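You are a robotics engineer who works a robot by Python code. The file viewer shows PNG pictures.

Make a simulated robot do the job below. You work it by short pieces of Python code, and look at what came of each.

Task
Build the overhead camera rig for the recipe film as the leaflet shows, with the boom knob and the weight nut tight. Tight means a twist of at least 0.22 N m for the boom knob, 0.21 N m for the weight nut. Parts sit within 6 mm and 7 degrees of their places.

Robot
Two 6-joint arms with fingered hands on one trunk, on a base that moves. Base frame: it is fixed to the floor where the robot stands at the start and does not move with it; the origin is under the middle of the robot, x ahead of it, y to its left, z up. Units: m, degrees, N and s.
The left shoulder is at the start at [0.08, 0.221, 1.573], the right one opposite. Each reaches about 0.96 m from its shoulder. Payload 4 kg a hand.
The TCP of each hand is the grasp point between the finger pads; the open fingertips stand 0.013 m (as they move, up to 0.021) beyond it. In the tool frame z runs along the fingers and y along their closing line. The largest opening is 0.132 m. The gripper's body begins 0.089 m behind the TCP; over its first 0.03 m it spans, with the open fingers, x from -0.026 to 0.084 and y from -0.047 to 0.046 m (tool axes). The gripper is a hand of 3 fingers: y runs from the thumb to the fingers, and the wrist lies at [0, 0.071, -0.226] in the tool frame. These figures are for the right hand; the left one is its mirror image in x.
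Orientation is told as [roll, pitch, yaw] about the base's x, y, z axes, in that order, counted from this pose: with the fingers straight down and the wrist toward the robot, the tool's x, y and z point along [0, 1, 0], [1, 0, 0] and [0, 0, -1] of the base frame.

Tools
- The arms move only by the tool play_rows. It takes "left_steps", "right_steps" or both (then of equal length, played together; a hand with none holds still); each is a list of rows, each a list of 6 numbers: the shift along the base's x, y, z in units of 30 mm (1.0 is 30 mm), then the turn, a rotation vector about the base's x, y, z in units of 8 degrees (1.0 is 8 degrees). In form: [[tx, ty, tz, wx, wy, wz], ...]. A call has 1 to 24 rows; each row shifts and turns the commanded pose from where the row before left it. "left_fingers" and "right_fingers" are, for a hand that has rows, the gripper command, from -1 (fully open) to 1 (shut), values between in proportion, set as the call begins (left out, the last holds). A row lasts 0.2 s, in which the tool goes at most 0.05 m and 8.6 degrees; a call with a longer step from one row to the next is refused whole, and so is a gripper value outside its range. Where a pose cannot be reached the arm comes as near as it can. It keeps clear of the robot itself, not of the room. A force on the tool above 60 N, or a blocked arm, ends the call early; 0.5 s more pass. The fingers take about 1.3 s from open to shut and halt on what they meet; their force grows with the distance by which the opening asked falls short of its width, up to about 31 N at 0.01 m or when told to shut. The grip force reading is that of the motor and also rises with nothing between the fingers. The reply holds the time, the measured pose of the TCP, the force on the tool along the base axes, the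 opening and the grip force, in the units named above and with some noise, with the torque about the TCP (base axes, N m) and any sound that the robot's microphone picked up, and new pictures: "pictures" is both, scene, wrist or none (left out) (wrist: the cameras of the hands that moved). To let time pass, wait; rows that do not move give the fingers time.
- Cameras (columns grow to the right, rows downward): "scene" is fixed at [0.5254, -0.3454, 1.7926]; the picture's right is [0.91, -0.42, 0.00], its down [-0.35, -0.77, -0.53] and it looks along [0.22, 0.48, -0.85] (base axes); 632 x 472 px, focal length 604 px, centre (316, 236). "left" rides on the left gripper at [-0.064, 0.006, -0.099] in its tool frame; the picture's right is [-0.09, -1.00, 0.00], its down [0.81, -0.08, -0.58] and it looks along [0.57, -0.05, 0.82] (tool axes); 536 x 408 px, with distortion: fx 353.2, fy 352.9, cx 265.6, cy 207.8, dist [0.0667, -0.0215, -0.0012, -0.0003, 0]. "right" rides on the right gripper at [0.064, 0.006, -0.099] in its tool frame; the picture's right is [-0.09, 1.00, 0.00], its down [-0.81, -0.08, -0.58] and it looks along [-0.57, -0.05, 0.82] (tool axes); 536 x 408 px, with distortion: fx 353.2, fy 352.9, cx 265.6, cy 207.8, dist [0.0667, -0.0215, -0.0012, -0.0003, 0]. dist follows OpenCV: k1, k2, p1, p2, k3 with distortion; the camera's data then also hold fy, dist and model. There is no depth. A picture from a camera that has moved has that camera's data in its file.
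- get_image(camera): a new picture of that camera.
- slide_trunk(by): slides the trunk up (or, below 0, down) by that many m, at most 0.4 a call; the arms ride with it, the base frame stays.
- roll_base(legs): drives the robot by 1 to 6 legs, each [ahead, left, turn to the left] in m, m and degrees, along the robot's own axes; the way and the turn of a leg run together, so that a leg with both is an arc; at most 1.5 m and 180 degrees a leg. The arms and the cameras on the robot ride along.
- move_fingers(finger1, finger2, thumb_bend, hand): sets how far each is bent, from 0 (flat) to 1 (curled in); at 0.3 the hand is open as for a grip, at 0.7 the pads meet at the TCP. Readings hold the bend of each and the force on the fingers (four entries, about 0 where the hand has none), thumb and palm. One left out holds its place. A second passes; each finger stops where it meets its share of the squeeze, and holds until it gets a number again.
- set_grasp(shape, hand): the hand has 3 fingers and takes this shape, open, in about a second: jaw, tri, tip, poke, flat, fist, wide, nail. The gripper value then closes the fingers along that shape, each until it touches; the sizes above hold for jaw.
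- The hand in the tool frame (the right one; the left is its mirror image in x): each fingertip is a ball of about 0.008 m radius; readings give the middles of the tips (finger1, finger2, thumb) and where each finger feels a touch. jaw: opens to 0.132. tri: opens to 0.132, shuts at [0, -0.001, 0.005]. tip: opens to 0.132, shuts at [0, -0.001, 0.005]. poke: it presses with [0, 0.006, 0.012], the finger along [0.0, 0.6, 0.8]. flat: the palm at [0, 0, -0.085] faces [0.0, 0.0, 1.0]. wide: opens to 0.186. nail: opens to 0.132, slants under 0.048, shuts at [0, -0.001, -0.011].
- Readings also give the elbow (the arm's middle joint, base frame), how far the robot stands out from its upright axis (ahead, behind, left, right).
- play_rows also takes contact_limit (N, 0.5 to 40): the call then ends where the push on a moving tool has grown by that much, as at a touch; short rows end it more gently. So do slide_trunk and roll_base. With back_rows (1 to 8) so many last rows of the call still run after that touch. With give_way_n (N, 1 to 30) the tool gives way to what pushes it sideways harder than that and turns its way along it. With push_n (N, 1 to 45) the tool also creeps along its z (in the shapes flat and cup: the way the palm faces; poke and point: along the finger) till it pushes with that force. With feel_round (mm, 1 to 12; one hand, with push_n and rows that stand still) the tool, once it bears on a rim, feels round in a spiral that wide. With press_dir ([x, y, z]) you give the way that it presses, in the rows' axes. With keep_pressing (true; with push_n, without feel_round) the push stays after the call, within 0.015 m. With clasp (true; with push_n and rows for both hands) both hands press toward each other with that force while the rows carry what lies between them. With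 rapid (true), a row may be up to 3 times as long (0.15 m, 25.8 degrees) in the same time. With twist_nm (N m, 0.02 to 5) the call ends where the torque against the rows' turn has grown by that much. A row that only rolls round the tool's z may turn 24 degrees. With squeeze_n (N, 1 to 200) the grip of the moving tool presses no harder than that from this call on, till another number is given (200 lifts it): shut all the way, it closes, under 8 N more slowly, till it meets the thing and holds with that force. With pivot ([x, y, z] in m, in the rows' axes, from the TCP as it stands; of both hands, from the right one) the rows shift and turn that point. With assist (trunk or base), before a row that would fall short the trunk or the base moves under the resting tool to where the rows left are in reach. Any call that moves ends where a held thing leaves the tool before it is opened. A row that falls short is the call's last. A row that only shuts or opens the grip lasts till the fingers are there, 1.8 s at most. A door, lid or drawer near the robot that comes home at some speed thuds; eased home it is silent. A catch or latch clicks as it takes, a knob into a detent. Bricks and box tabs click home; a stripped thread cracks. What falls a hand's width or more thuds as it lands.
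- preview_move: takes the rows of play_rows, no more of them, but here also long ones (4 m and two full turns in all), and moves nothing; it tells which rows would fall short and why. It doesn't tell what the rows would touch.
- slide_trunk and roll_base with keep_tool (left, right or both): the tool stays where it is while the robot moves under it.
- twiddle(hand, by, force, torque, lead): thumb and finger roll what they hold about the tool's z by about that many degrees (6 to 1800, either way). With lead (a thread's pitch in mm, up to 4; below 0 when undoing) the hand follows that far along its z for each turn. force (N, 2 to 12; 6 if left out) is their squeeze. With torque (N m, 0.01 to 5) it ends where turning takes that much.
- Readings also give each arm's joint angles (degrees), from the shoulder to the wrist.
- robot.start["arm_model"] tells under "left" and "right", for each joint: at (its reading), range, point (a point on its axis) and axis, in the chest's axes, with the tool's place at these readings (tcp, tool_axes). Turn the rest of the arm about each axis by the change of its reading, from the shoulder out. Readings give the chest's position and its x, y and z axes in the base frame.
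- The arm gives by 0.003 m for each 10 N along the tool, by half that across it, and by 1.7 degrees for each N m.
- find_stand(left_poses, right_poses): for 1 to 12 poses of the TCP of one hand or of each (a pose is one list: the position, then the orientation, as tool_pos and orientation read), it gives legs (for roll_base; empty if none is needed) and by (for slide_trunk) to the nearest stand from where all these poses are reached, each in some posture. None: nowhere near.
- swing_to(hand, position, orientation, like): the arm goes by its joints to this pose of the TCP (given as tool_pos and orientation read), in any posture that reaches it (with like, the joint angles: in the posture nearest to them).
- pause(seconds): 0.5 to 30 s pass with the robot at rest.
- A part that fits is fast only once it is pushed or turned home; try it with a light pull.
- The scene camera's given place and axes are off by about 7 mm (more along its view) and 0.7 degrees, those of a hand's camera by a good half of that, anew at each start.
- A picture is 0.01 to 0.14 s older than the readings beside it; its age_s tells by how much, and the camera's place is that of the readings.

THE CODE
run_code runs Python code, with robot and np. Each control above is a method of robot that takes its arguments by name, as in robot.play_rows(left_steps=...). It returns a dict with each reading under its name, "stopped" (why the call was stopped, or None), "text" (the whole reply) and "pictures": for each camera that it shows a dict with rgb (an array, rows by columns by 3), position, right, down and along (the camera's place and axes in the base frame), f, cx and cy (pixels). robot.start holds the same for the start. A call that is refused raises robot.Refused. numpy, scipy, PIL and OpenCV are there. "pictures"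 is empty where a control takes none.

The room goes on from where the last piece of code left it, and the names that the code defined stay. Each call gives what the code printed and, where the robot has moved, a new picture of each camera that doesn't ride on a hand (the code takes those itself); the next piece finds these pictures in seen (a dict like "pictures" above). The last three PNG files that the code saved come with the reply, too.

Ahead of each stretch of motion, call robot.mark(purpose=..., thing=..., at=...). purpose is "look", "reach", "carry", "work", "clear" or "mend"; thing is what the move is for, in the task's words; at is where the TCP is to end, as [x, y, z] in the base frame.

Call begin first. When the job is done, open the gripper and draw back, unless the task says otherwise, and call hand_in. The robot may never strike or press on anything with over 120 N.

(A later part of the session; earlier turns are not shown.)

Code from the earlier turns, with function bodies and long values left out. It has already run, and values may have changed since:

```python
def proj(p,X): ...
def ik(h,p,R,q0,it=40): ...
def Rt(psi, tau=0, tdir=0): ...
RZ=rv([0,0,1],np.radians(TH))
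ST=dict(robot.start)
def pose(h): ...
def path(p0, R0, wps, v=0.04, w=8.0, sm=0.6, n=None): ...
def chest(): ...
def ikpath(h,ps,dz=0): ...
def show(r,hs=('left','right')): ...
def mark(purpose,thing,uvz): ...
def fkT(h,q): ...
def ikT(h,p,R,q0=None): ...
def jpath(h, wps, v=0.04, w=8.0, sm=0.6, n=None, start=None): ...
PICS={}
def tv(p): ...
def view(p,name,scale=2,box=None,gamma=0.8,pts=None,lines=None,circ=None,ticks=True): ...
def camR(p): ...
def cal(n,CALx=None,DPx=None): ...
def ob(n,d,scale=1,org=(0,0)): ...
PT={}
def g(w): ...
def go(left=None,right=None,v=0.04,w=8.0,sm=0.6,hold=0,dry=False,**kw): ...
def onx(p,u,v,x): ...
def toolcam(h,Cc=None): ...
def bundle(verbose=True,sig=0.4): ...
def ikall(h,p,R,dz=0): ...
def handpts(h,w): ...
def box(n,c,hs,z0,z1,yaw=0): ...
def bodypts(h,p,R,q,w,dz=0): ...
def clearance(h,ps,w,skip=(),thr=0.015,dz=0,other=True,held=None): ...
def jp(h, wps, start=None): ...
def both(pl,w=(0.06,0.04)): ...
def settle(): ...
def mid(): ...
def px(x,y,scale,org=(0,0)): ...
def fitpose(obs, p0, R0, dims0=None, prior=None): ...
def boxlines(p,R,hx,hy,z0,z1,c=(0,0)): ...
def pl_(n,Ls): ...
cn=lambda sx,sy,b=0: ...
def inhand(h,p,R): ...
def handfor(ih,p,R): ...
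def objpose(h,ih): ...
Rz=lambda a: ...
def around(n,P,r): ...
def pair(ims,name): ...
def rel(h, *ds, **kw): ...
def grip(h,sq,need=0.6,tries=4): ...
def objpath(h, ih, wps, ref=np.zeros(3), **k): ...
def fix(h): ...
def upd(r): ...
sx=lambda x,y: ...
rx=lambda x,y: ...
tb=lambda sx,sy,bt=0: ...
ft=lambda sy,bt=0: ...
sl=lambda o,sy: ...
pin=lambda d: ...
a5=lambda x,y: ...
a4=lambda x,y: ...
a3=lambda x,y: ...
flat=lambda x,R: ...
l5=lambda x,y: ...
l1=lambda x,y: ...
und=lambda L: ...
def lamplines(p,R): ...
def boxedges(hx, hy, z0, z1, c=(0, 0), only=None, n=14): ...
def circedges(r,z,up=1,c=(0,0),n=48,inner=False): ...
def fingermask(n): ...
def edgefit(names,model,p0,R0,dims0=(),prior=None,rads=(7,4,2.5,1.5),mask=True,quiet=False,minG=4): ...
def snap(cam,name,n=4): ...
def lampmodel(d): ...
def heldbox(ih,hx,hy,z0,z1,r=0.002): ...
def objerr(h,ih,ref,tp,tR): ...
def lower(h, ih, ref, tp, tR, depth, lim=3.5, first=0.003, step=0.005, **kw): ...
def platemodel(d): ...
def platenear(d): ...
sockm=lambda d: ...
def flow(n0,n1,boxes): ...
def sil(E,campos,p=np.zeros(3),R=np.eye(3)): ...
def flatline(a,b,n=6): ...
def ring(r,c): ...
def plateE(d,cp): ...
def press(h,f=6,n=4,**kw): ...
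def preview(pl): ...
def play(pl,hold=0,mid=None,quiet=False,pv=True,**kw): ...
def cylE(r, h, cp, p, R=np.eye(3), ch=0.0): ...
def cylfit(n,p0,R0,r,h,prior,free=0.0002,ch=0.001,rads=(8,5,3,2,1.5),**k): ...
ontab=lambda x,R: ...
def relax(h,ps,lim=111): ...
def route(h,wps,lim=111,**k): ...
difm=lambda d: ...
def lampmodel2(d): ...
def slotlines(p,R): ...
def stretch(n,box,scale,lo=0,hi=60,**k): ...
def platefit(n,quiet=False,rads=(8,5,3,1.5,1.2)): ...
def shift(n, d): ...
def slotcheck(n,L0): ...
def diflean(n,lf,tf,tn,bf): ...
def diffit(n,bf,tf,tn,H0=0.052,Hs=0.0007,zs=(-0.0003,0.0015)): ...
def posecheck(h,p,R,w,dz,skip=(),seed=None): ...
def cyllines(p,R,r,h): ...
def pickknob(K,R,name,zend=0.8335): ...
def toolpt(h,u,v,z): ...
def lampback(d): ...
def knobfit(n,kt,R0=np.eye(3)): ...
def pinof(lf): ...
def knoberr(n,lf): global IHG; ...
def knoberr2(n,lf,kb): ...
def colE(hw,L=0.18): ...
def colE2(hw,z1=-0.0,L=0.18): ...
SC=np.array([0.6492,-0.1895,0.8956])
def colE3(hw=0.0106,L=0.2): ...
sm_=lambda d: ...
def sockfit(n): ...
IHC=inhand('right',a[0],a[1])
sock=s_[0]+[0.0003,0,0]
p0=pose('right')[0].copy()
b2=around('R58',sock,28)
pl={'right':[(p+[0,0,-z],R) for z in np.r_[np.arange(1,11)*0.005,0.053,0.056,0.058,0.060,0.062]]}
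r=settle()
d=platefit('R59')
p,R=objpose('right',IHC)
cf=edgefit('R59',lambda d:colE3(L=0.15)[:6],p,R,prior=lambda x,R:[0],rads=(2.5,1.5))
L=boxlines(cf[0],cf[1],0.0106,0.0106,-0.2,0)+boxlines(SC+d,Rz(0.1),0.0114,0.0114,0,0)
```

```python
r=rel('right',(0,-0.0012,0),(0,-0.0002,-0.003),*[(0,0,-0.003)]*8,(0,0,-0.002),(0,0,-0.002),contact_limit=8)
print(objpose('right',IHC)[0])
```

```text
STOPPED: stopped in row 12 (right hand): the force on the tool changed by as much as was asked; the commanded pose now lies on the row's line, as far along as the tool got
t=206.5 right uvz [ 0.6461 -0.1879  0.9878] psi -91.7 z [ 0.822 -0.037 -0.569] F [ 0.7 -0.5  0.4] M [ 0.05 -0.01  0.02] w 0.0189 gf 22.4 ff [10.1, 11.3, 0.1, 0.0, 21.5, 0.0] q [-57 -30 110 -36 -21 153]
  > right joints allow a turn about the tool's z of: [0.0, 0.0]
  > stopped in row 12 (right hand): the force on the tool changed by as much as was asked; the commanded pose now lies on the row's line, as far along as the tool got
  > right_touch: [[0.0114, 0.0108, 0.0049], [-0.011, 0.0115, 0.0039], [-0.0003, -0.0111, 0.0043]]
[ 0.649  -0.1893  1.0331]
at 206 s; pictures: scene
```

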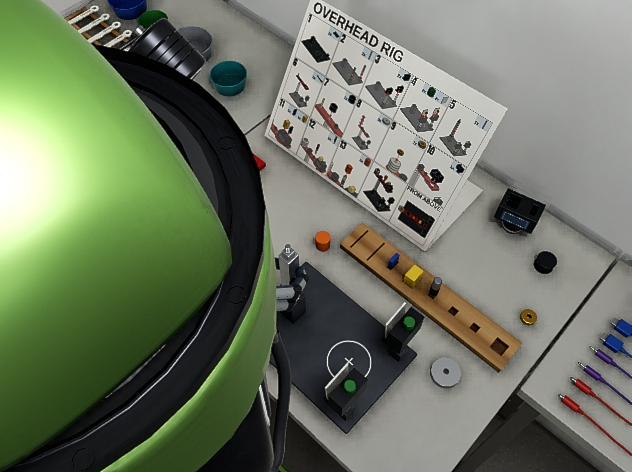

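```python
mark('work','column',pose('right')[0])
r=press('right',10,4)
print(objpose('right',IHC)[0])
snap('right','R60',6)
d=platefit('R60')
p,R=objpose('right',IHC)
cf=edgefit('R60',lambda d:colE3(L=0.13)[:6],p,R,prior=lambda x,R:[0],rads=(2.5,1.5))
print('col',cf[0]-d)
L=boxlines(cf[0],cf[1],0.0106,0.0106,-0.2,0)+boxlines(cf[0],cf[1],0.007,0.007,0,0.01)
view(PICS['R60'],'c.png',2,gamma=0.7,lines=pl_('R60',L))
```

```text
t=207.4 right uvz [ 0.6454 -0.1887  0.9859] psi -92.1 z [ 0.82  -0.047 -0.57 ] F [0.5 0.8 8.8] M [0.04 0.01 0.06] w 0.019 gf 21.9 ff [10.6, 11.6, 0.0, 0.1, 22.2, 0.0] q [-57 -30 110 -37 -21 154]
  > right joints allow a turn about the tool's z of: [0.0, 0.0]
  > right_touch: [[0.0122, 0.011, 0.0041], [-0.0117, 0.0113, 0.0043], [0.0002, -0.0112, 0.0038]]
[0.2, -0.08, 5.59]
[ 0.6484 -0.1899  1.0312]
['R60'] pos [ 0.6487 -0.2649  0.8309] moved [-0.  -0.4 -1.1] yaw 0.1 tilt [ 0. -0.] dims [] n [73] rms 0.18 sd [0.1 0.1 0.2] [0. 0. 0.]
['R60'] pos [ 0.6484 -0.1896  1.0317] moved [-0.   0.3  0.5] yaw -0.7 tilt [-0.1  0.1] dims [] n [112] rms 0.32 sd [0.1 0.  0.1] [0.1 0.2 0.2]
col [ 0.6484 -0.1893  1.0329]
at 207 s; pictures: scene, c.png
```

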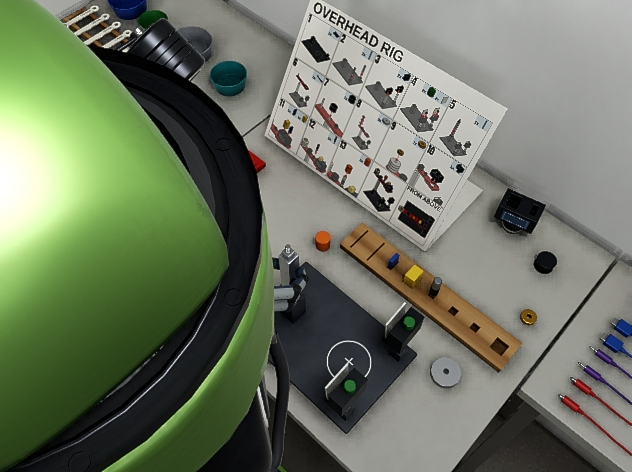

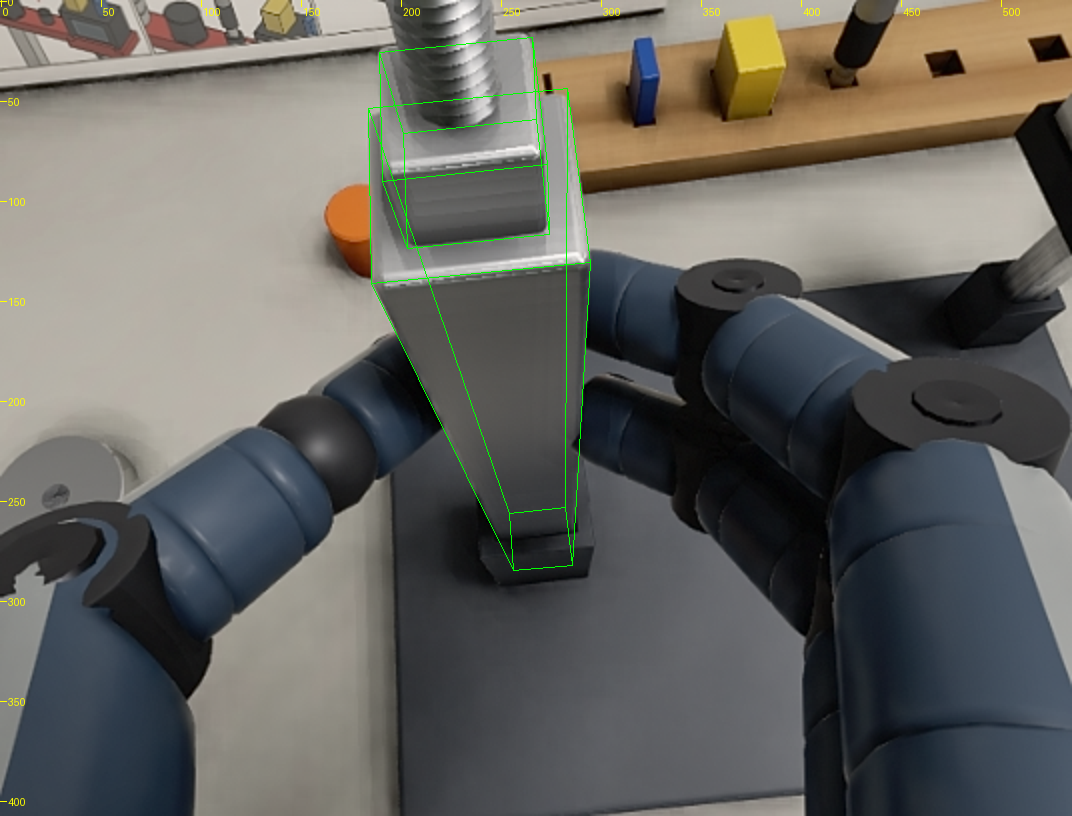

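```python
COL=np.array([0.6485,-0.1894,1.032])
snap('left','L60',8); show(ST,['left']) if False else None
print(pose('left'), ST['left_joint angles'], ST['chest position'] if 'chest position' in ST else [k for k in ST if 'chest' in k])
view(PICS['L60'],'a.png',2,gamma=0.7)
view(PICS['L40'],'b.png',2,gamma=0.7)
print(PICS['L40']['tcp'])
print([ (n,PICS[n]['tcp'][0].round(3)) for n in PICS if n[0]=='L'])
```

```text
(array([0.699 , 0.0905, 1.0481]), array([[ 0.9776, -0.0004,  0.2104],
       [-0.0009, -1.    ,  0.0021],
       [ 0.2104, -0.0023, -0.9776]])) [-5.6, -11.6, 0.0, 122.2, -41.7, -99.6, -91.8] [0.3252, -0.0577, 1.5601]
(array([0.7013, 0.0902, 0.9261]), array([[ 0.9779, -0.0005,  0.2089],
       [-0.0012, -1.    ,  0.0032],
       [ 0.2089, -0.0033, -0.9779]]))
Traceback (most recent call last):
  File "code134", line 7, in <module>
    print([ (n,PICS[n]['tcp'][0].round(3)) for n in PICS if n[0]=='L'])
               ~~~~~~~^^^^^^^
KeyError: 'tcp'
at 207 s; pictures: a.png, b.png
```

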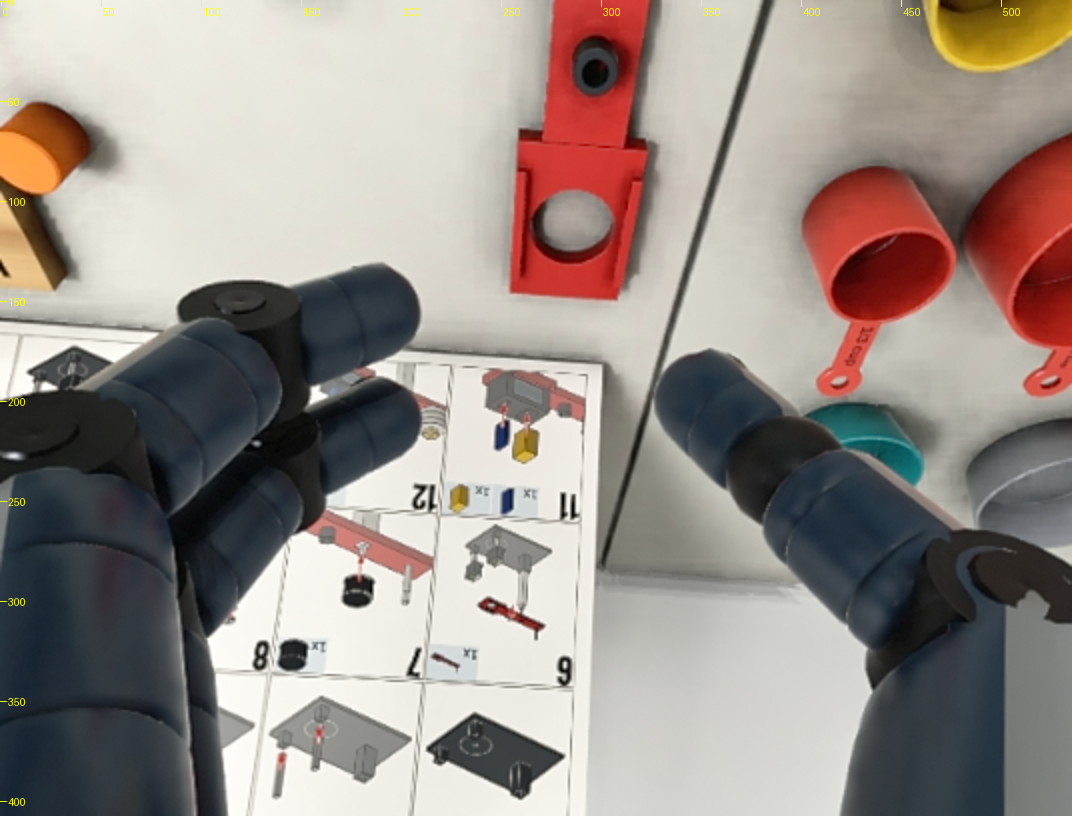

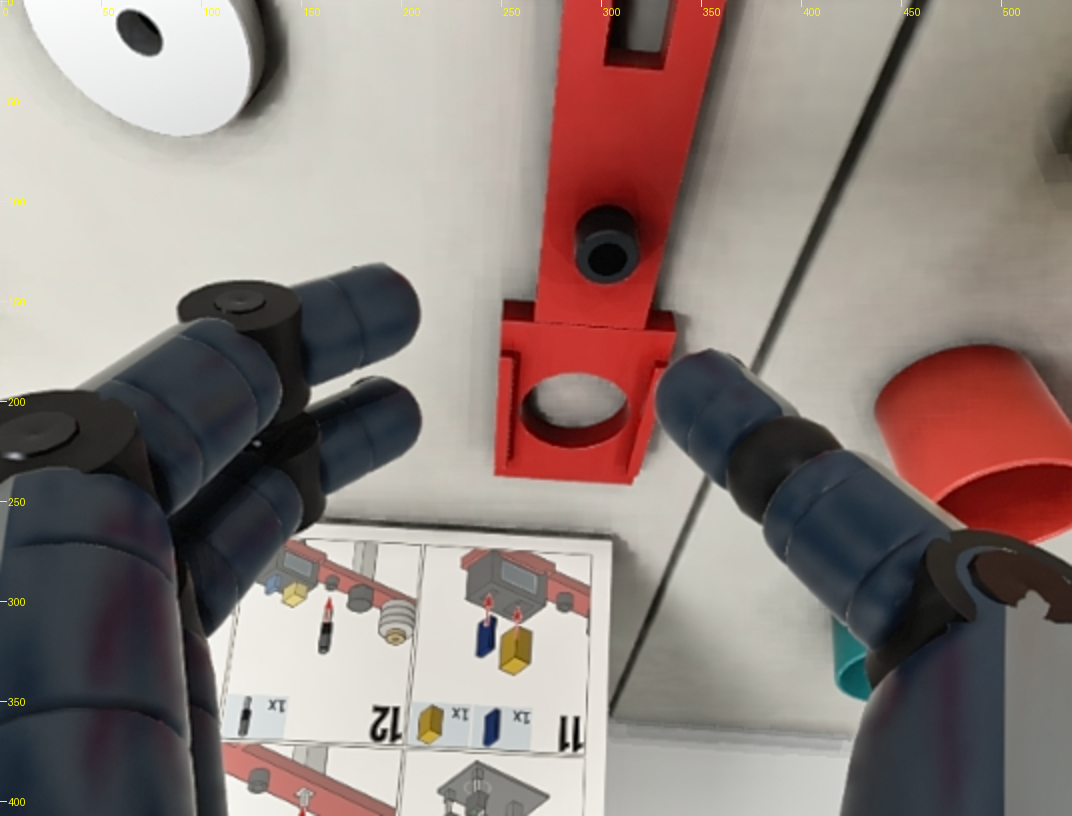

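```python
ims=[]
for n in PICS:
    if n[0]=='L':
        c=cal(n); q=proj(c,[[0.59,0.107,0.832],[0.674,0.108,0.832],[0.85,0.11,0.832]])
        print(n,c['position'].round(3),q.round().tolist())
```

```text
L1 [ 0.373 -0.005  1.123] [[521.0, -42.0], [493.0, 49.0], [462.0, 151.0]]
L2 [ 0.625 -0.04   1.124] [[-132.0, 847.0], [598.0, -281.0], [425.0, 33.0]]
L0 [0.612 0.319 1.086] [[601.0, 2998.0], [454.0, 679.0], [200.0, 147.0]]
L4 [ 0.753 -0.111  1.065] [[857.0, 309.0], [641.0, 283.0], [358.0, 247.0]]
L5 [ 0.861 -0.067  1.036] [[337.0, 349.0], [276.0, 309.0], [95.0, 192.0]]
L14 [ 0.865 -0.075  1.031] [[341.0, 358.0], [279.0, 319.0], [97.0, 208.0]]
L15 [ 0.868 -0.073  0.958] [[364.0, 448.0], [289.0, 410.0], [49.0, 295.0]]
L16 [ 0.867 -0.073  1.019] [[349.0, 373.0], [286.0, 334.0], [97.0, 222.0]]
L22 [ 0.677 -0.377  1.08 ] [[-130.0, 343.0], [863.0, 74.0], [808.0, 246.0]]
L23 [ 0.645 -0.373  1.071] [[508.0, 134.0], [908.0, 108.0], [776.0, 283.0]]
L24 [ 0.645 -0.375  1.069] [[445.0, 153.0], [906.0, 110.0], [781.0, 284.0]]
L25 [ 0.645 -0.377  1.044] [[-96.0, 296.0], [874.0, 133.0], [809.0, 305.0]]
L40 [0.613 0.084 1.01 ] [[371.0, -308.0], [317.0, 17.0], [278.0, 244.0]]
L60 [0.611 0.084 1.132] [[330.0, -254.0], [304.0, -49.0], [278.0, 154.0]]
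at 207 s; pictures: none, as the robot has not moved
```

```python
view(PICS['L5'],'a.png',3.5,(60,150,400,400),gamma=0.7)
view(PICS['L15'],'b.png',3.5,(30,250,400,408),gamma=0.7)
view(PICS['L1'],'c.png',5,(400,0,536,180),gamma=0.7)
```

```text
at 207 s; pictures: a.png, b.png, c.png
```

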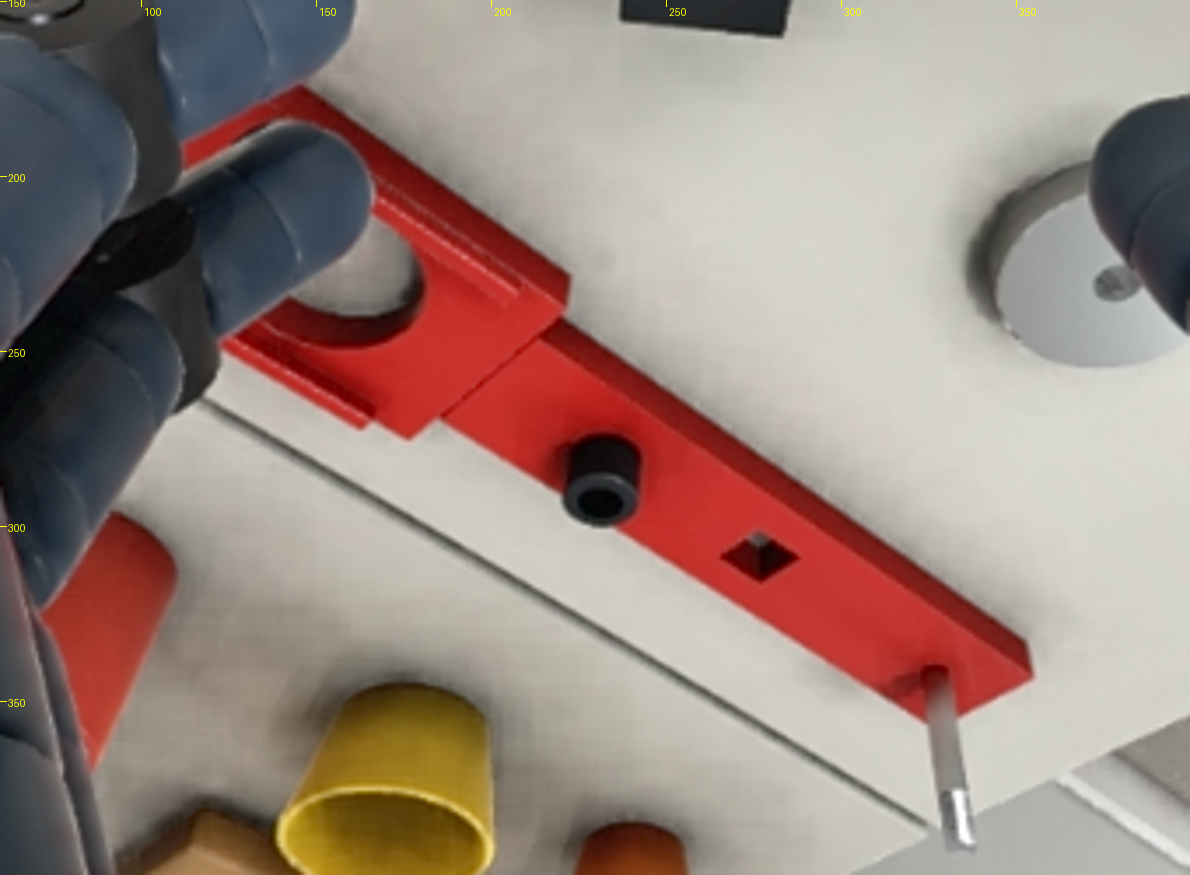

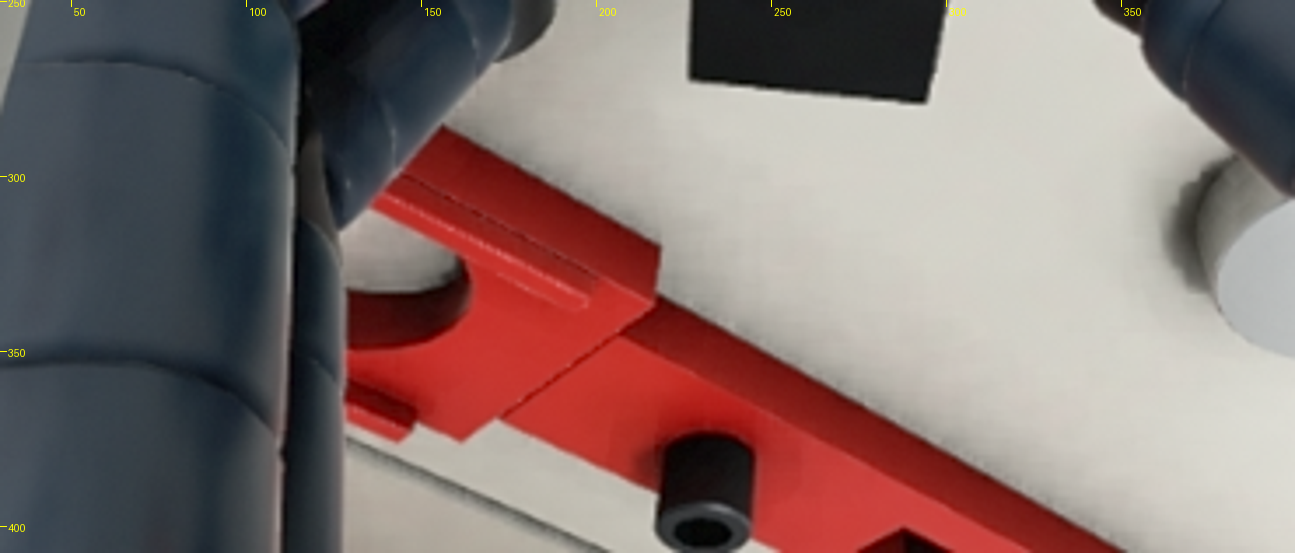

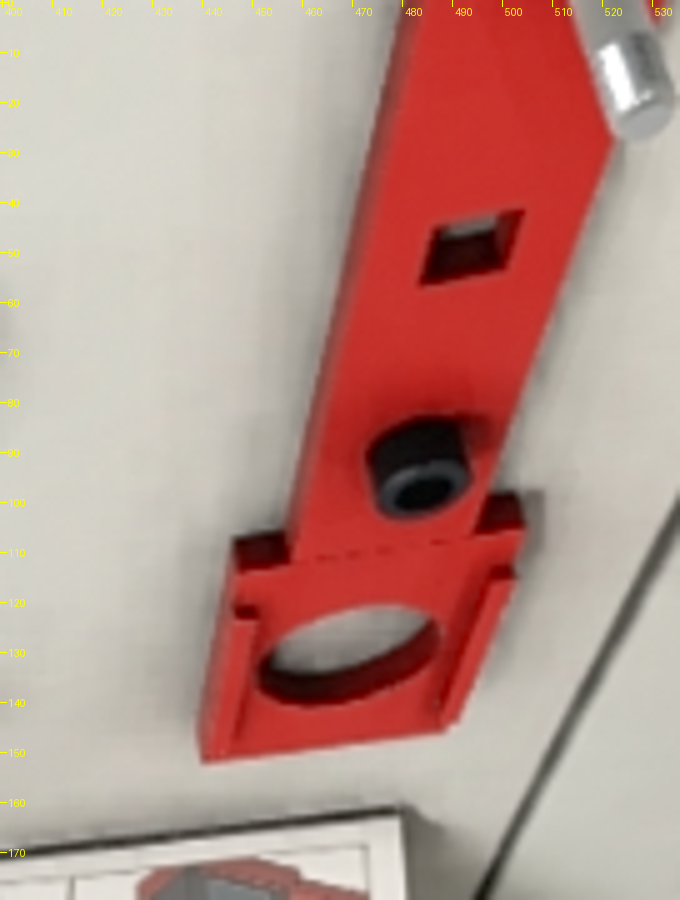

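```python
def line(a,b,n1,n2,n=12):
    a=np.array(a,float);b=np.array(b,float);t=np.linspace(0.08,0.92,n)[:,None]
    return (a+(b-a)*t,np.tile((b-a)/np.linalg.norm(b-a),(n,1)),np.tile(n1,(n,1)).astype(float),np.tile(n2,(n,1)).astype(float))
ex,ey,ez=np.eye(3)
def boomE(d,bottom=True):
    hw,t,x0,x1,x2,hw2,hh,xl,rl=d; E=[]
    for s in(1,-1):
        E.append(line((x0,s*hw,0),(x1-0.01,s*hw,0),ez,s*ey,24))
        if bottom:
            E.append(line((x0,s*hw,-t),(x1-0.01,s*hw,-t),-ez,s*ey,24)); E.append(line((x1,s*hw2,-t),(x2,s*hw2,-t),-ez,s*ey))
        E.append(line((x1,s*hw2,0),(x1+0.012,s*hw2,0),ez,s*ey,4))
        E.append(line((x1,s*hw,0),(x1,s*hw2,0),ez,-ex,4))
        E.append(line((s*hh,-hh,0),(s*hh,hh,0),ez,ez,7)); E.append(line((-hh,s*hh,0),(hh,s*hh,0),ez,ez,7))
    E.append(line((x0,-hw,0),(x0,hw,0),ez,-ex)); E.append(line((x2,-hw2,0),(x2,hw2,0),ez,ex))
    E+=circedges(rl,0,c=(xl,0),n=32,inner=True)
    return E
BD0=[0.018,0.010,-0.085,0.09,0.17,0.028,0.0075,0.13,0.018]
B0=np.array([0.674,0.108,0.832])
for n in ['L5','L40','L60','L1']:
    c=cal(n)
def bl(p,R,d): return [e[0]@R.T+p for e in boomE(d)]
pair([view(PICS['L5'],None,2,(60,150,400,400),lines=pl_('L5',bl(B0,Rz(1),BD0))),view(PICS['L40'],None,2,(200,0,400,260),lines=pl_('L40',bl(B0,Rz(1),BD0)))],'a.png')
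```

```text
at 207 s; pictures: a.png
```

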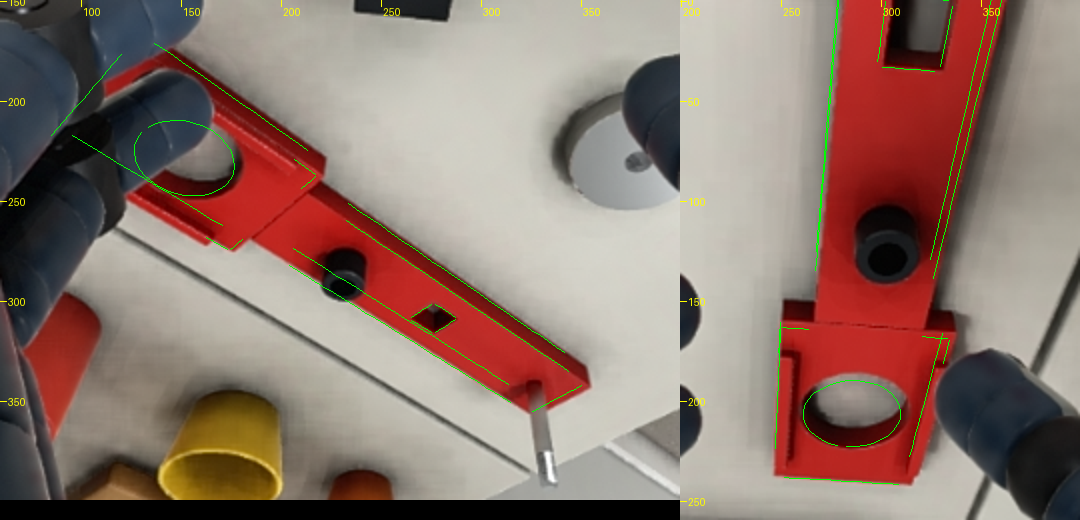

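```python
BD1=[0.018,0.010,-0.085,0.088,0.17,0.029,0.0073,0.129,0.019]
bf=edgefit(['L5','L14','L15','L40','L60'],boomE,B0,Rz(1),BD1,prior=lambda x,R:flat(x,R)+[(x[2]-x[7]-0.8225)/0.0005],rads=(5,3,2,1.5),minG=6)
BD=bf[2]
for n in ['L5','L15','L40','L60']:
    edgefit(n,lambda d:boomE(BD),bf[0],bf[1],prior=lambda x,R:flat(x,R)+[(x[2]-bf[0][2])/0.001],rads=(3,2,1.5),minG=6)
pair([view(PICS['L5'],None,2.5,(100,150,380,400),lines=pl_('L5',bl(*bf))),view(PICS['L40'],None,2.5,(200,0,400,260),lines=pl_('L40',bl(*bf)))],'a.png')
```

```text
['L5', 'L14', 'L15', 'L40', 'L60'] pos [0.673  0.1096 0.829 ] moved [-1.   1.6 -3. ] yaw 1.0 tilt [ 0.3 -0. ] dims [ 0.0182  0.0108 -0.0893  0.0884  0.1722  0.0292  0.0073  0.1306  0.0202] n [163, 145, 82, 102, 71] rms 0.47 sd [0.2 0.1 0.1] [0.1 0.1 0.1]
['L5'] pos [0.6722 0.1089 0.8302] moved [-0.8 -0.6  1.3] yaw 0.9 tilt [0.2 0.1] dims [] n [161] rms 0.25 sd [0.3 0.3 0.3] [0.1 0.1 0.1]
['L15'] pos [0.6743 0.1082 0.8299] moved [ 1.3 -1.3  0.9] yaw 0.6 tilt [-0.   0.1] dims [] n [80] rms 0.30 sd [0.4 0.5 0.4] [0.1 0.1 0.2]
['L40'] pos [0.6751 0.1096 0.8288] moved [ 2.1  0.1 -0.2] yaw 0.9 tilt [-0.1 -0. ] dims [] n [114] rms 0.22 sd [0.2 0.1 0.3] [0.1 0.1 0.1]
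['L60'] pos [0.6725 0.1103 0.8286] moved [-0.5  0.7 -0.4] yaw 1.0 tilt [-0.  0.] dims [] n [71] rms 0.22 sd [0.4 0.3 0.7] [0.1 0.1 0.2]
at 207 s; pictures: a.png
```

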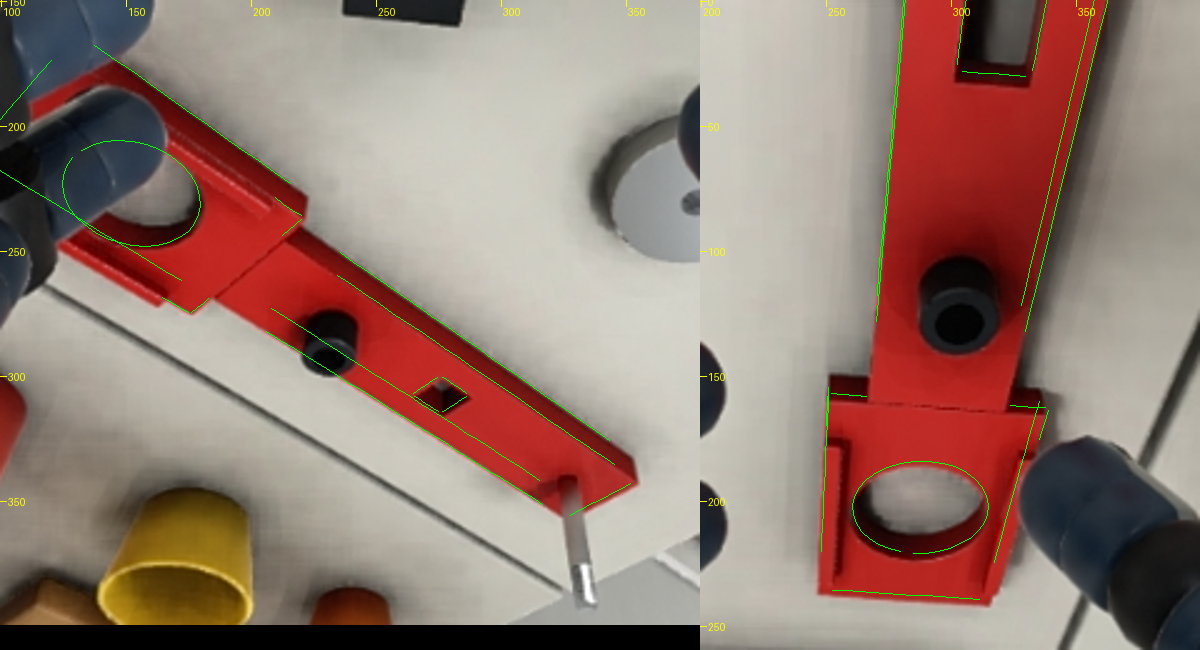

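```python
for j in robot.start['arm_model']['right']['joints'] if 'joints' in robot.start['arm_model']['right'] else robot.start['arm_model']['right'].items(): print(j)
print(chest())
```

```text
('at', [4.93, 44.53, 0.0, 31.61, -3.51, -115.89, -5.32])
('range', [[-107.0, 107.0], [-66.0, 124.0], [0.0, 0.0], [2.0, 147.0], [-164.0, 164.0], [-115.0, 115.0], [-172.0, 172.0]])
('point', [[0.0746, -0.2223, 0.1038], [0.075, -0.2222, 0.0002], [0.1538, -0.2289, -0.0798], [0.3647, -0.2469, -0.2396], [0.4617, -0.2552, -0.3023], [0.6869, -0.2745, -0.3573], [0.6421, -0.2745, -0.4112]])
('axis', [[0.0032, 0.0008, -1.0], [-0.0859, -0.9963, -0.0011], [0.0, 0.0, 0.0], [-0.0859, -0.9963, -0.0011], [0.9681, -0.0832, -0.2364], [-0.0713, -0.9957, 0.0584], [-0.6389, 0.0006, -0.7693]])
('slides', [False, False, False, False, False, False, False])
('tcp', [0.6173, -0.2743, -0.5833])
('tool_axes', [[0.0, 1.0, 0.0008], [1.0, 0.0, 0.0051], [0.0051, 0.0008, -1.0]])
(array([ 0.3252, -0.0577,  1.5601]), array([[ 0.9247, -0.3807,  0.0004],
       [ 0.3807,  0.9247,  0.0002],
       [-0.0004,  0.    ,  1.    ]]))
at 207 s; pictures: none, as the robot has not moved
```

```python
def ikd(h,p,R,q0,d=(0,0,0)):
    c,Rc=chest(); c=c+RZ@np.array(d,float); return ik(h,Rc.T@(RZ@np.array(p)-c),Rc.T@RZ@R,q0,60)
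def psirange(h,p,d,step=5):
    res=[];sg=-1 if h=='right' else 1
    for ps in (180,-130,130):
        for fr in(-50,50):
            for wr in(-130,130):
                q,e=ikd(h,p,Rt(ps),[0,-10,100,fr,-70,wr],d)
                if e>1e-3: continue
                lim=[]
                for s in(-1,1):
                    qq=q.copy(); a=ps
                    while abs(a-ps)<400:
                        q2,e=ikd(h,p,Rt(a+s*step),qq,d)
                        if e>1e-3 or np.abs(q2-qq).max()>35: break
                        qq=q2; a+=s*step
                    lim.append(a)
                k=(lim[0]%360,lim[1]-lim[0])
                if k not in [r[0] for r in res]: res.append((k,lim))
    return [r[1] for r in res]
for du in(0,-0.05,-0.1,-0.15,-0.2,-0.25,-0.3):
    print(du,'knob R',psirange('right',(0.6485,-0.1894,1.06),(du,0,0.02)),' nut R',psirange('right',(0.6485,-0.122,1.085),(du,0,0.02)),' nut L',psirange('left',(0.6485,-0.122,1.085),(du,0,0.02)))
```

```text
0 knob R [[125, 205], [-135, -50]]  nut R [[135, 215]]  nut L [[160, 235], [65, 140]]
-0.05 knob R [[115, 200], [-140, -55]]  nut R [[125, 210], [-130, -50]]  nut L [[165, 245], [65, 145]]
-0.1 knob R [[110, 200], [-145, -55]]  nut R [[120, 205], [-135, -50]]  nut L [[165, 250], [65, 150]]
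-0.15 knob R [[100, 195], [-145, -50]]  nut R [[110, 205], [-140, -45]]  nut L [[170, 255], [65, 150]]
-0.2 knob R [[90, 195], [-150, -45]]  nut R [[100, 200], [-140, -40]]  nut L [[170, 265], [60, 150]]
-0.25 knob R [[75, 190], [-150, -30]]  nut R [[60, 200], [-145, -5]]  nut L [[170, 275], [50, 155]]
-0.3 knob R [[90, 190], [-150, -50]]  nut R [[105, 195], [-145, -55]]  nut L [[175, 295], [30, 155]]
at 207 s; pictures: none, as the robot has not moved
```

```python
box('col',COL[:2],(0.0107,0.0107),0.832,1.032); box('stud',COL[:2],(0.007,0.007),1.032,1.06)
for nm,k in(('w1','w1'),('w2','w2'),('wR','wR')): box(nm,PT[k][:2],(0.023,0.023),0.8225,0.833)
KN=np.array([1.027,-0.45,0.84])
for dz in(-0.12,-0.16,-0.2,-0.24):
    for ps in(-110,-125,-140,-155):
        print(dz,ps,[x for x in posecheck('right',KN,Rt(ps),0.06,dz,skip=('knob','table','table2')) if x[0][5]>0])
print('boom')
for dz in(0,-0.05,-0.1,-0.15):
    print(dz,posecheck('left',(0.711,0.110,0.837),Rt(-89),0.06,dz,skip=('table','boom')))
print('place')
for dz in(0,0.02):
  for z in(1.046,1.08):
    print(dz,z,posecheck('left',(0.6485,-0.2274,z),Rt(180),0.06,dz,skip=()))
```

```text
-0.12 -110 []
-0.12 -125 []
-0.12 -140 []
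-0.12 -155 [([8, 47, 23, 33, -40, 128], {'cam': (22, 'finger')})]
-0.16 -110 []
-0.16 -125 [([10, 56, 12, 43, -58, 95], {'cam': (-3, 'finger')})]
-0.16 -140 [([9, 46, 34, 36, -56, 117], {'cam': (8, 'finger')})]
-0.16 -155 [([8, 41, 41, 27, -51, 136], {'cam': (22, 'finger')})]
-0.2 -110 [([11, 58, 17, 42, -72, 87], {'cam': (1, 'finger')})]
-0.2 -125 [([10, 48, 37, 38, -70, 106], {'cam': (-3, 'finger')})]
-0.2 -140 [([9, 43, 46, 33, -64, 123], {'cam': (8, 'finger')})]
-0.2 -155 [([8, 40, 51, 24, -58, 140], {'cam': (22, 'finger')})]
-0.24 -110 [([11, 51, 36, 40, -82, 96], {'cam': (1, 'finger')})]
-0.24 -125 [([10, 46, 47, 37, -76, 111], {'cam': (-3, 'finger')})]
-0.24 -140 [([9, 42, 54, 31, -70, 127], {'cam': (8, 'finger')})]
-0.24 -155 [([8, 39, 58, 23, -65, 144], {'cam': (22, 'finger')})]
boom
0 [([-1, 0, 75, -41, -80, -79], {'bhold': (19, 'finger')})]
-0.05 [([-1, -3, 87, -40, -87, -85], {'bhold': (19, 'finger')})]
-0.1 [([-1, -4, 96, -40, -93, -90], {'bhold': (19, 'finger')})]
-0.15 [([-1, -4, 104, -41, -100, -96], {'bhold': (19, 'finger')})]
place
0 1.046 [([-51, -3, 114, -30, -84, -133], {'col': (24, 'finger')})]
0 1.08 [([-51, -1, 118, -30, -89, -136], {})]
0.02 1.046 [([-51, -4, 111, -30, -81, -132], {'col': (24, 'finger')})]
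0.02 1.08 [([-51, -2, 116, -30, -86, -135], {})]
at 207 s; pictures: none, as the robot has not moved
```

```python
p,R=pose('right')
wR_=[(p-0.045*R[:,2],R,0.02),((0.63,-0.27,1.075),Rt(-105,45,0)),((0.80,-0.39,1.07),Rt(-135,15,0)),((1.027,-0.45,1.05),Rt(-155))]
pr=route('right',wR_,v=0.045)
clearance('right',pr,0.05,thr=0.03)
pL=path(*pose('left'),[((0.711,0.110,1.02),Rt(-89))],n=len(pr))
clearance('left',pL,0.06)
pl={'right':pr,'left':pL}; both(pl); print(preview(pl))
print([q.round().astype(int).tolist() for q,e in ikpath('right',pr)])
```

```text
right 17 rows; short: [] qmin [-63 -41  53 -42 -72  99] qmax [  8  40 132  36 -22 162] | near: {'col': (5, 3, 'finger'), 'stud': (9, 3, 'finger')}
left 17 rows; short: [] qmin [  -5  -11  109  -42 -104  -99] qmax [ -1  -3 121 -41 -99 -92] | near: {}
arm-arm mm 166 at 2
True
[[-57, -30, 110, -37, -22, 154], [-61, -31, 113, -41, -25, 160], [-63, -34, 116, -42, -28, 162], [-55, -38, 123, -28, -25, 151], [-39, -41, 129, 7, -24, 120], [-23, -40, 132, 31, -35, 99], [-12, -34, 132, 36, -46, 100], [-4, -27, 130, 36, -55, 106], [1, -19, 127, 35, -62, 112], [5, -12, 122, 34, -68, 119], [7, -4, 115, 33, -72, 125], [8, 3, 107, 31, -72, 130], [8, 11, 98, 29, -71, 133], [8, 19, 87, 27, -70, 137], [8, 27, 75, 25, -67, 139], [8, 35, 61, 24, -63, 141], [8, 40, 53, 24, -60, 141]]
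at 207 s; pictures: scene
```

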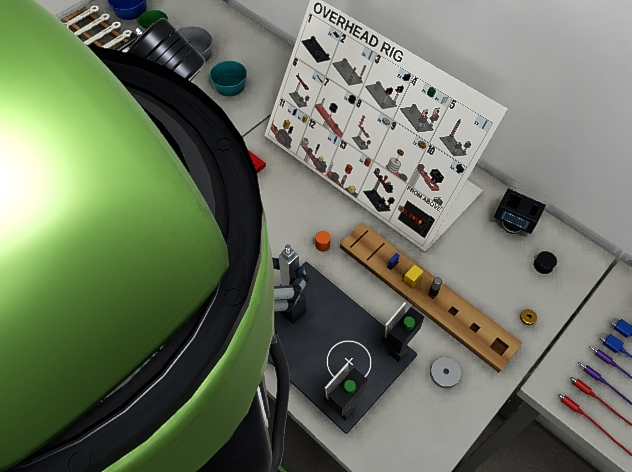

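```python
p,R=pose('right')
wR_=[(p-0.058*R[:,2],R,0.025),((0.60,-0.25,1.07),Rt(-100,50,0)),((0.80,-0.39,1.07),Rt(-135,15,0)),((1.027,-0.45,1.05),Rt(-155))]
pr=route('right',wR_,v=0.045)
clearance('right',pr,0.05,thr=0.03)
pL=path(*pose('left'),[((0.711,0.110,1.02),Rt(-89))],n=len(pr))
pl={'right':pr,'left':pL}
assert preview(pl)
mark('clear','column',p-0.058*R[:,2])
r=upd(robot.play_rows(right_steps=[[0]*6],right_fingers=g(0.052))); show(r,['right'])
mark('reach','boom knob',(1.027,-0.45,0.84))
r=play(pl,left_fingers=g(0.056),hold=1)
settle()
snap('right','R61',6); snap('left','L61',6); snap('scene','S61',6)
view(PICS['R61'],'a.png',2,gamma=0.7); view(PICS['L61'],'b.png',2,gamma=0.7)
```

```text
right 17 rows; short: [] qmin [-67 -43  53 -46 -72 101] qmax [  8  40 132  35 -22 167] | near: {'col': (13, 0, 'finger'), 'stud': (23, 4, 'finger')}
t=209.6 right uvz [ 0.645  -0.1881  0.9877] psi -92.3 z [ 0.82  -0.048 -0.571] F [ 0.2 -0.4  0. ] M [0.   0.   0.03] w 0.0519 gf 0.0 ff [0.0, 0.0, 0.0, 0.0, 0.1, 0.1] q [-57 -30 110 -37 -22 154]
  > right joints allow a turn about the tool's z of: [0.0, 0.0]
t=213.9 right uvz [ 1.026  -0.4511  1.044 ] psi -155.0 z [-0.     0.003 -1.   ] F [-0.4  0.3 -0.3] M [-0.02 -0.02  0.02] w 0.0518 gf 0.1 ff [0.0, 0.1, 0.0, 0.0, 0.1, 0.0] q [  8  38  56  24 -61 141]
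t=213.9 left uvz [0.7123 0.1099 1.0199] psi -89.0 z [ 0.005  0.001 -1.   ] F [ 0.2 -0.5 -0.2] M [ 0.    0.   -0.04] w 0.055 gf 0.0 ff [0.0, 0.0, 0.0, 0.0, 0.0, 0.0] q [  -1   -4  111  -42 -104  -99]
  > left joints allow a turn about the tool's z of: [70.0, -10.0]
  > right joints allow a turn about the tool's z of: [20.0, -50.0]
at 214 s; pictures: scene, a.png, b.png
```

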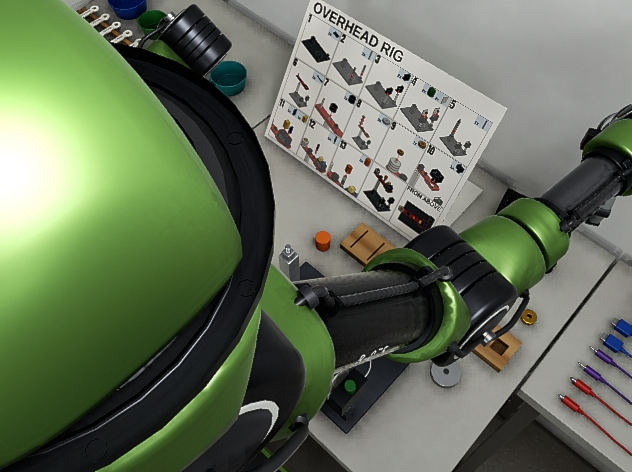

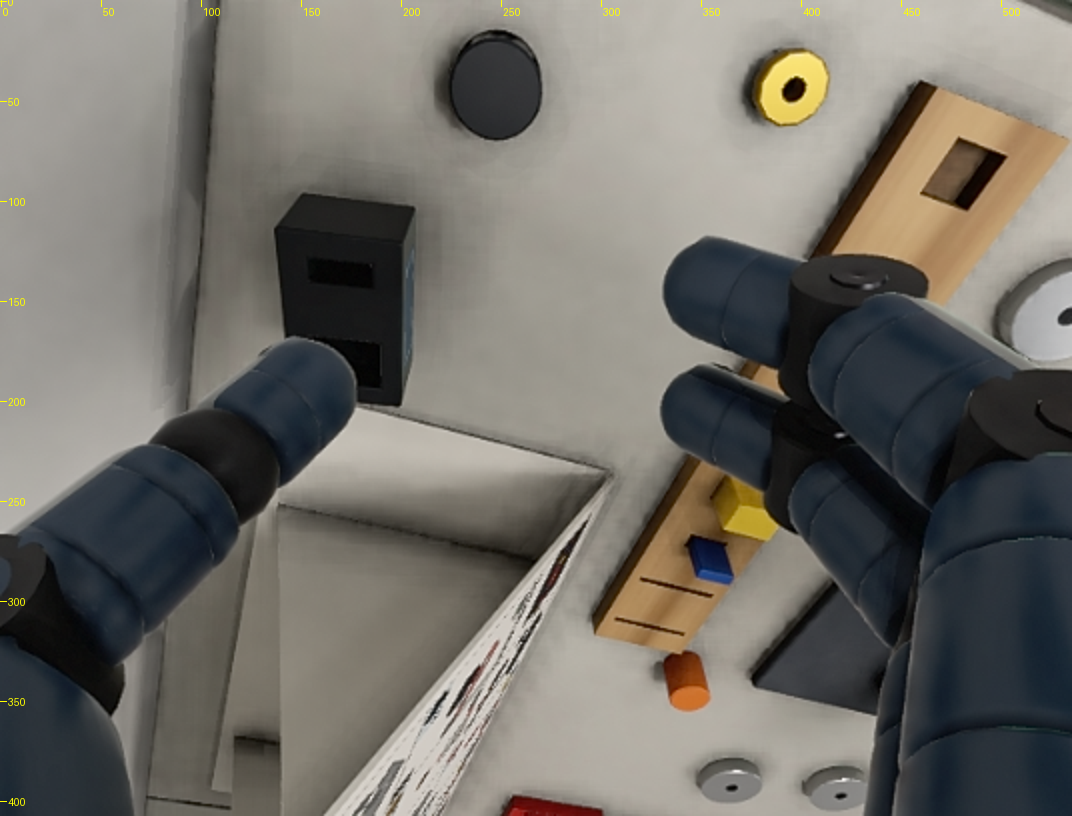

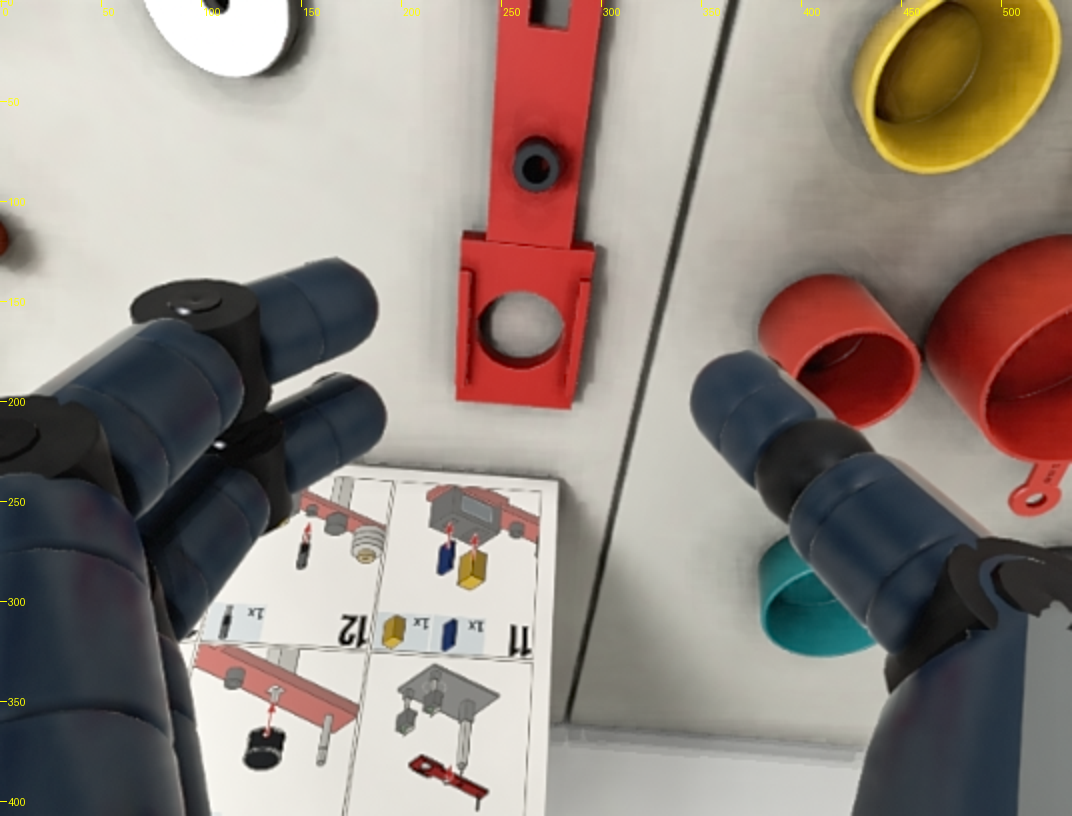

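```python
K0=np.array([1.027,-0.45,0.845])
pair([stretch('R61',(210,5,290,85),7,0,120),stretch('S57',around('S57',K0,20),14,0,120)],'a.png')
pair([stretch('R61',(120,85,230,215),5,0,90),stretch('S57',around('S57',(1.075,-0.352,0.87),36),9,0,110)],'b.png')
pair([view(PICS['R61'],None,9,(365,12,425,72)),view(PICS['S57'],None,18,around('S57',PT['nut'],15))],'c.png')
print(around('S57',K0,20),around('S57',(1.075,-0.352,0.87),36))
```

```text
(523, 240, 563, 280) (480, 169, 552, 241)
at 214 s; pictures: a.png, b.png, c.png
```

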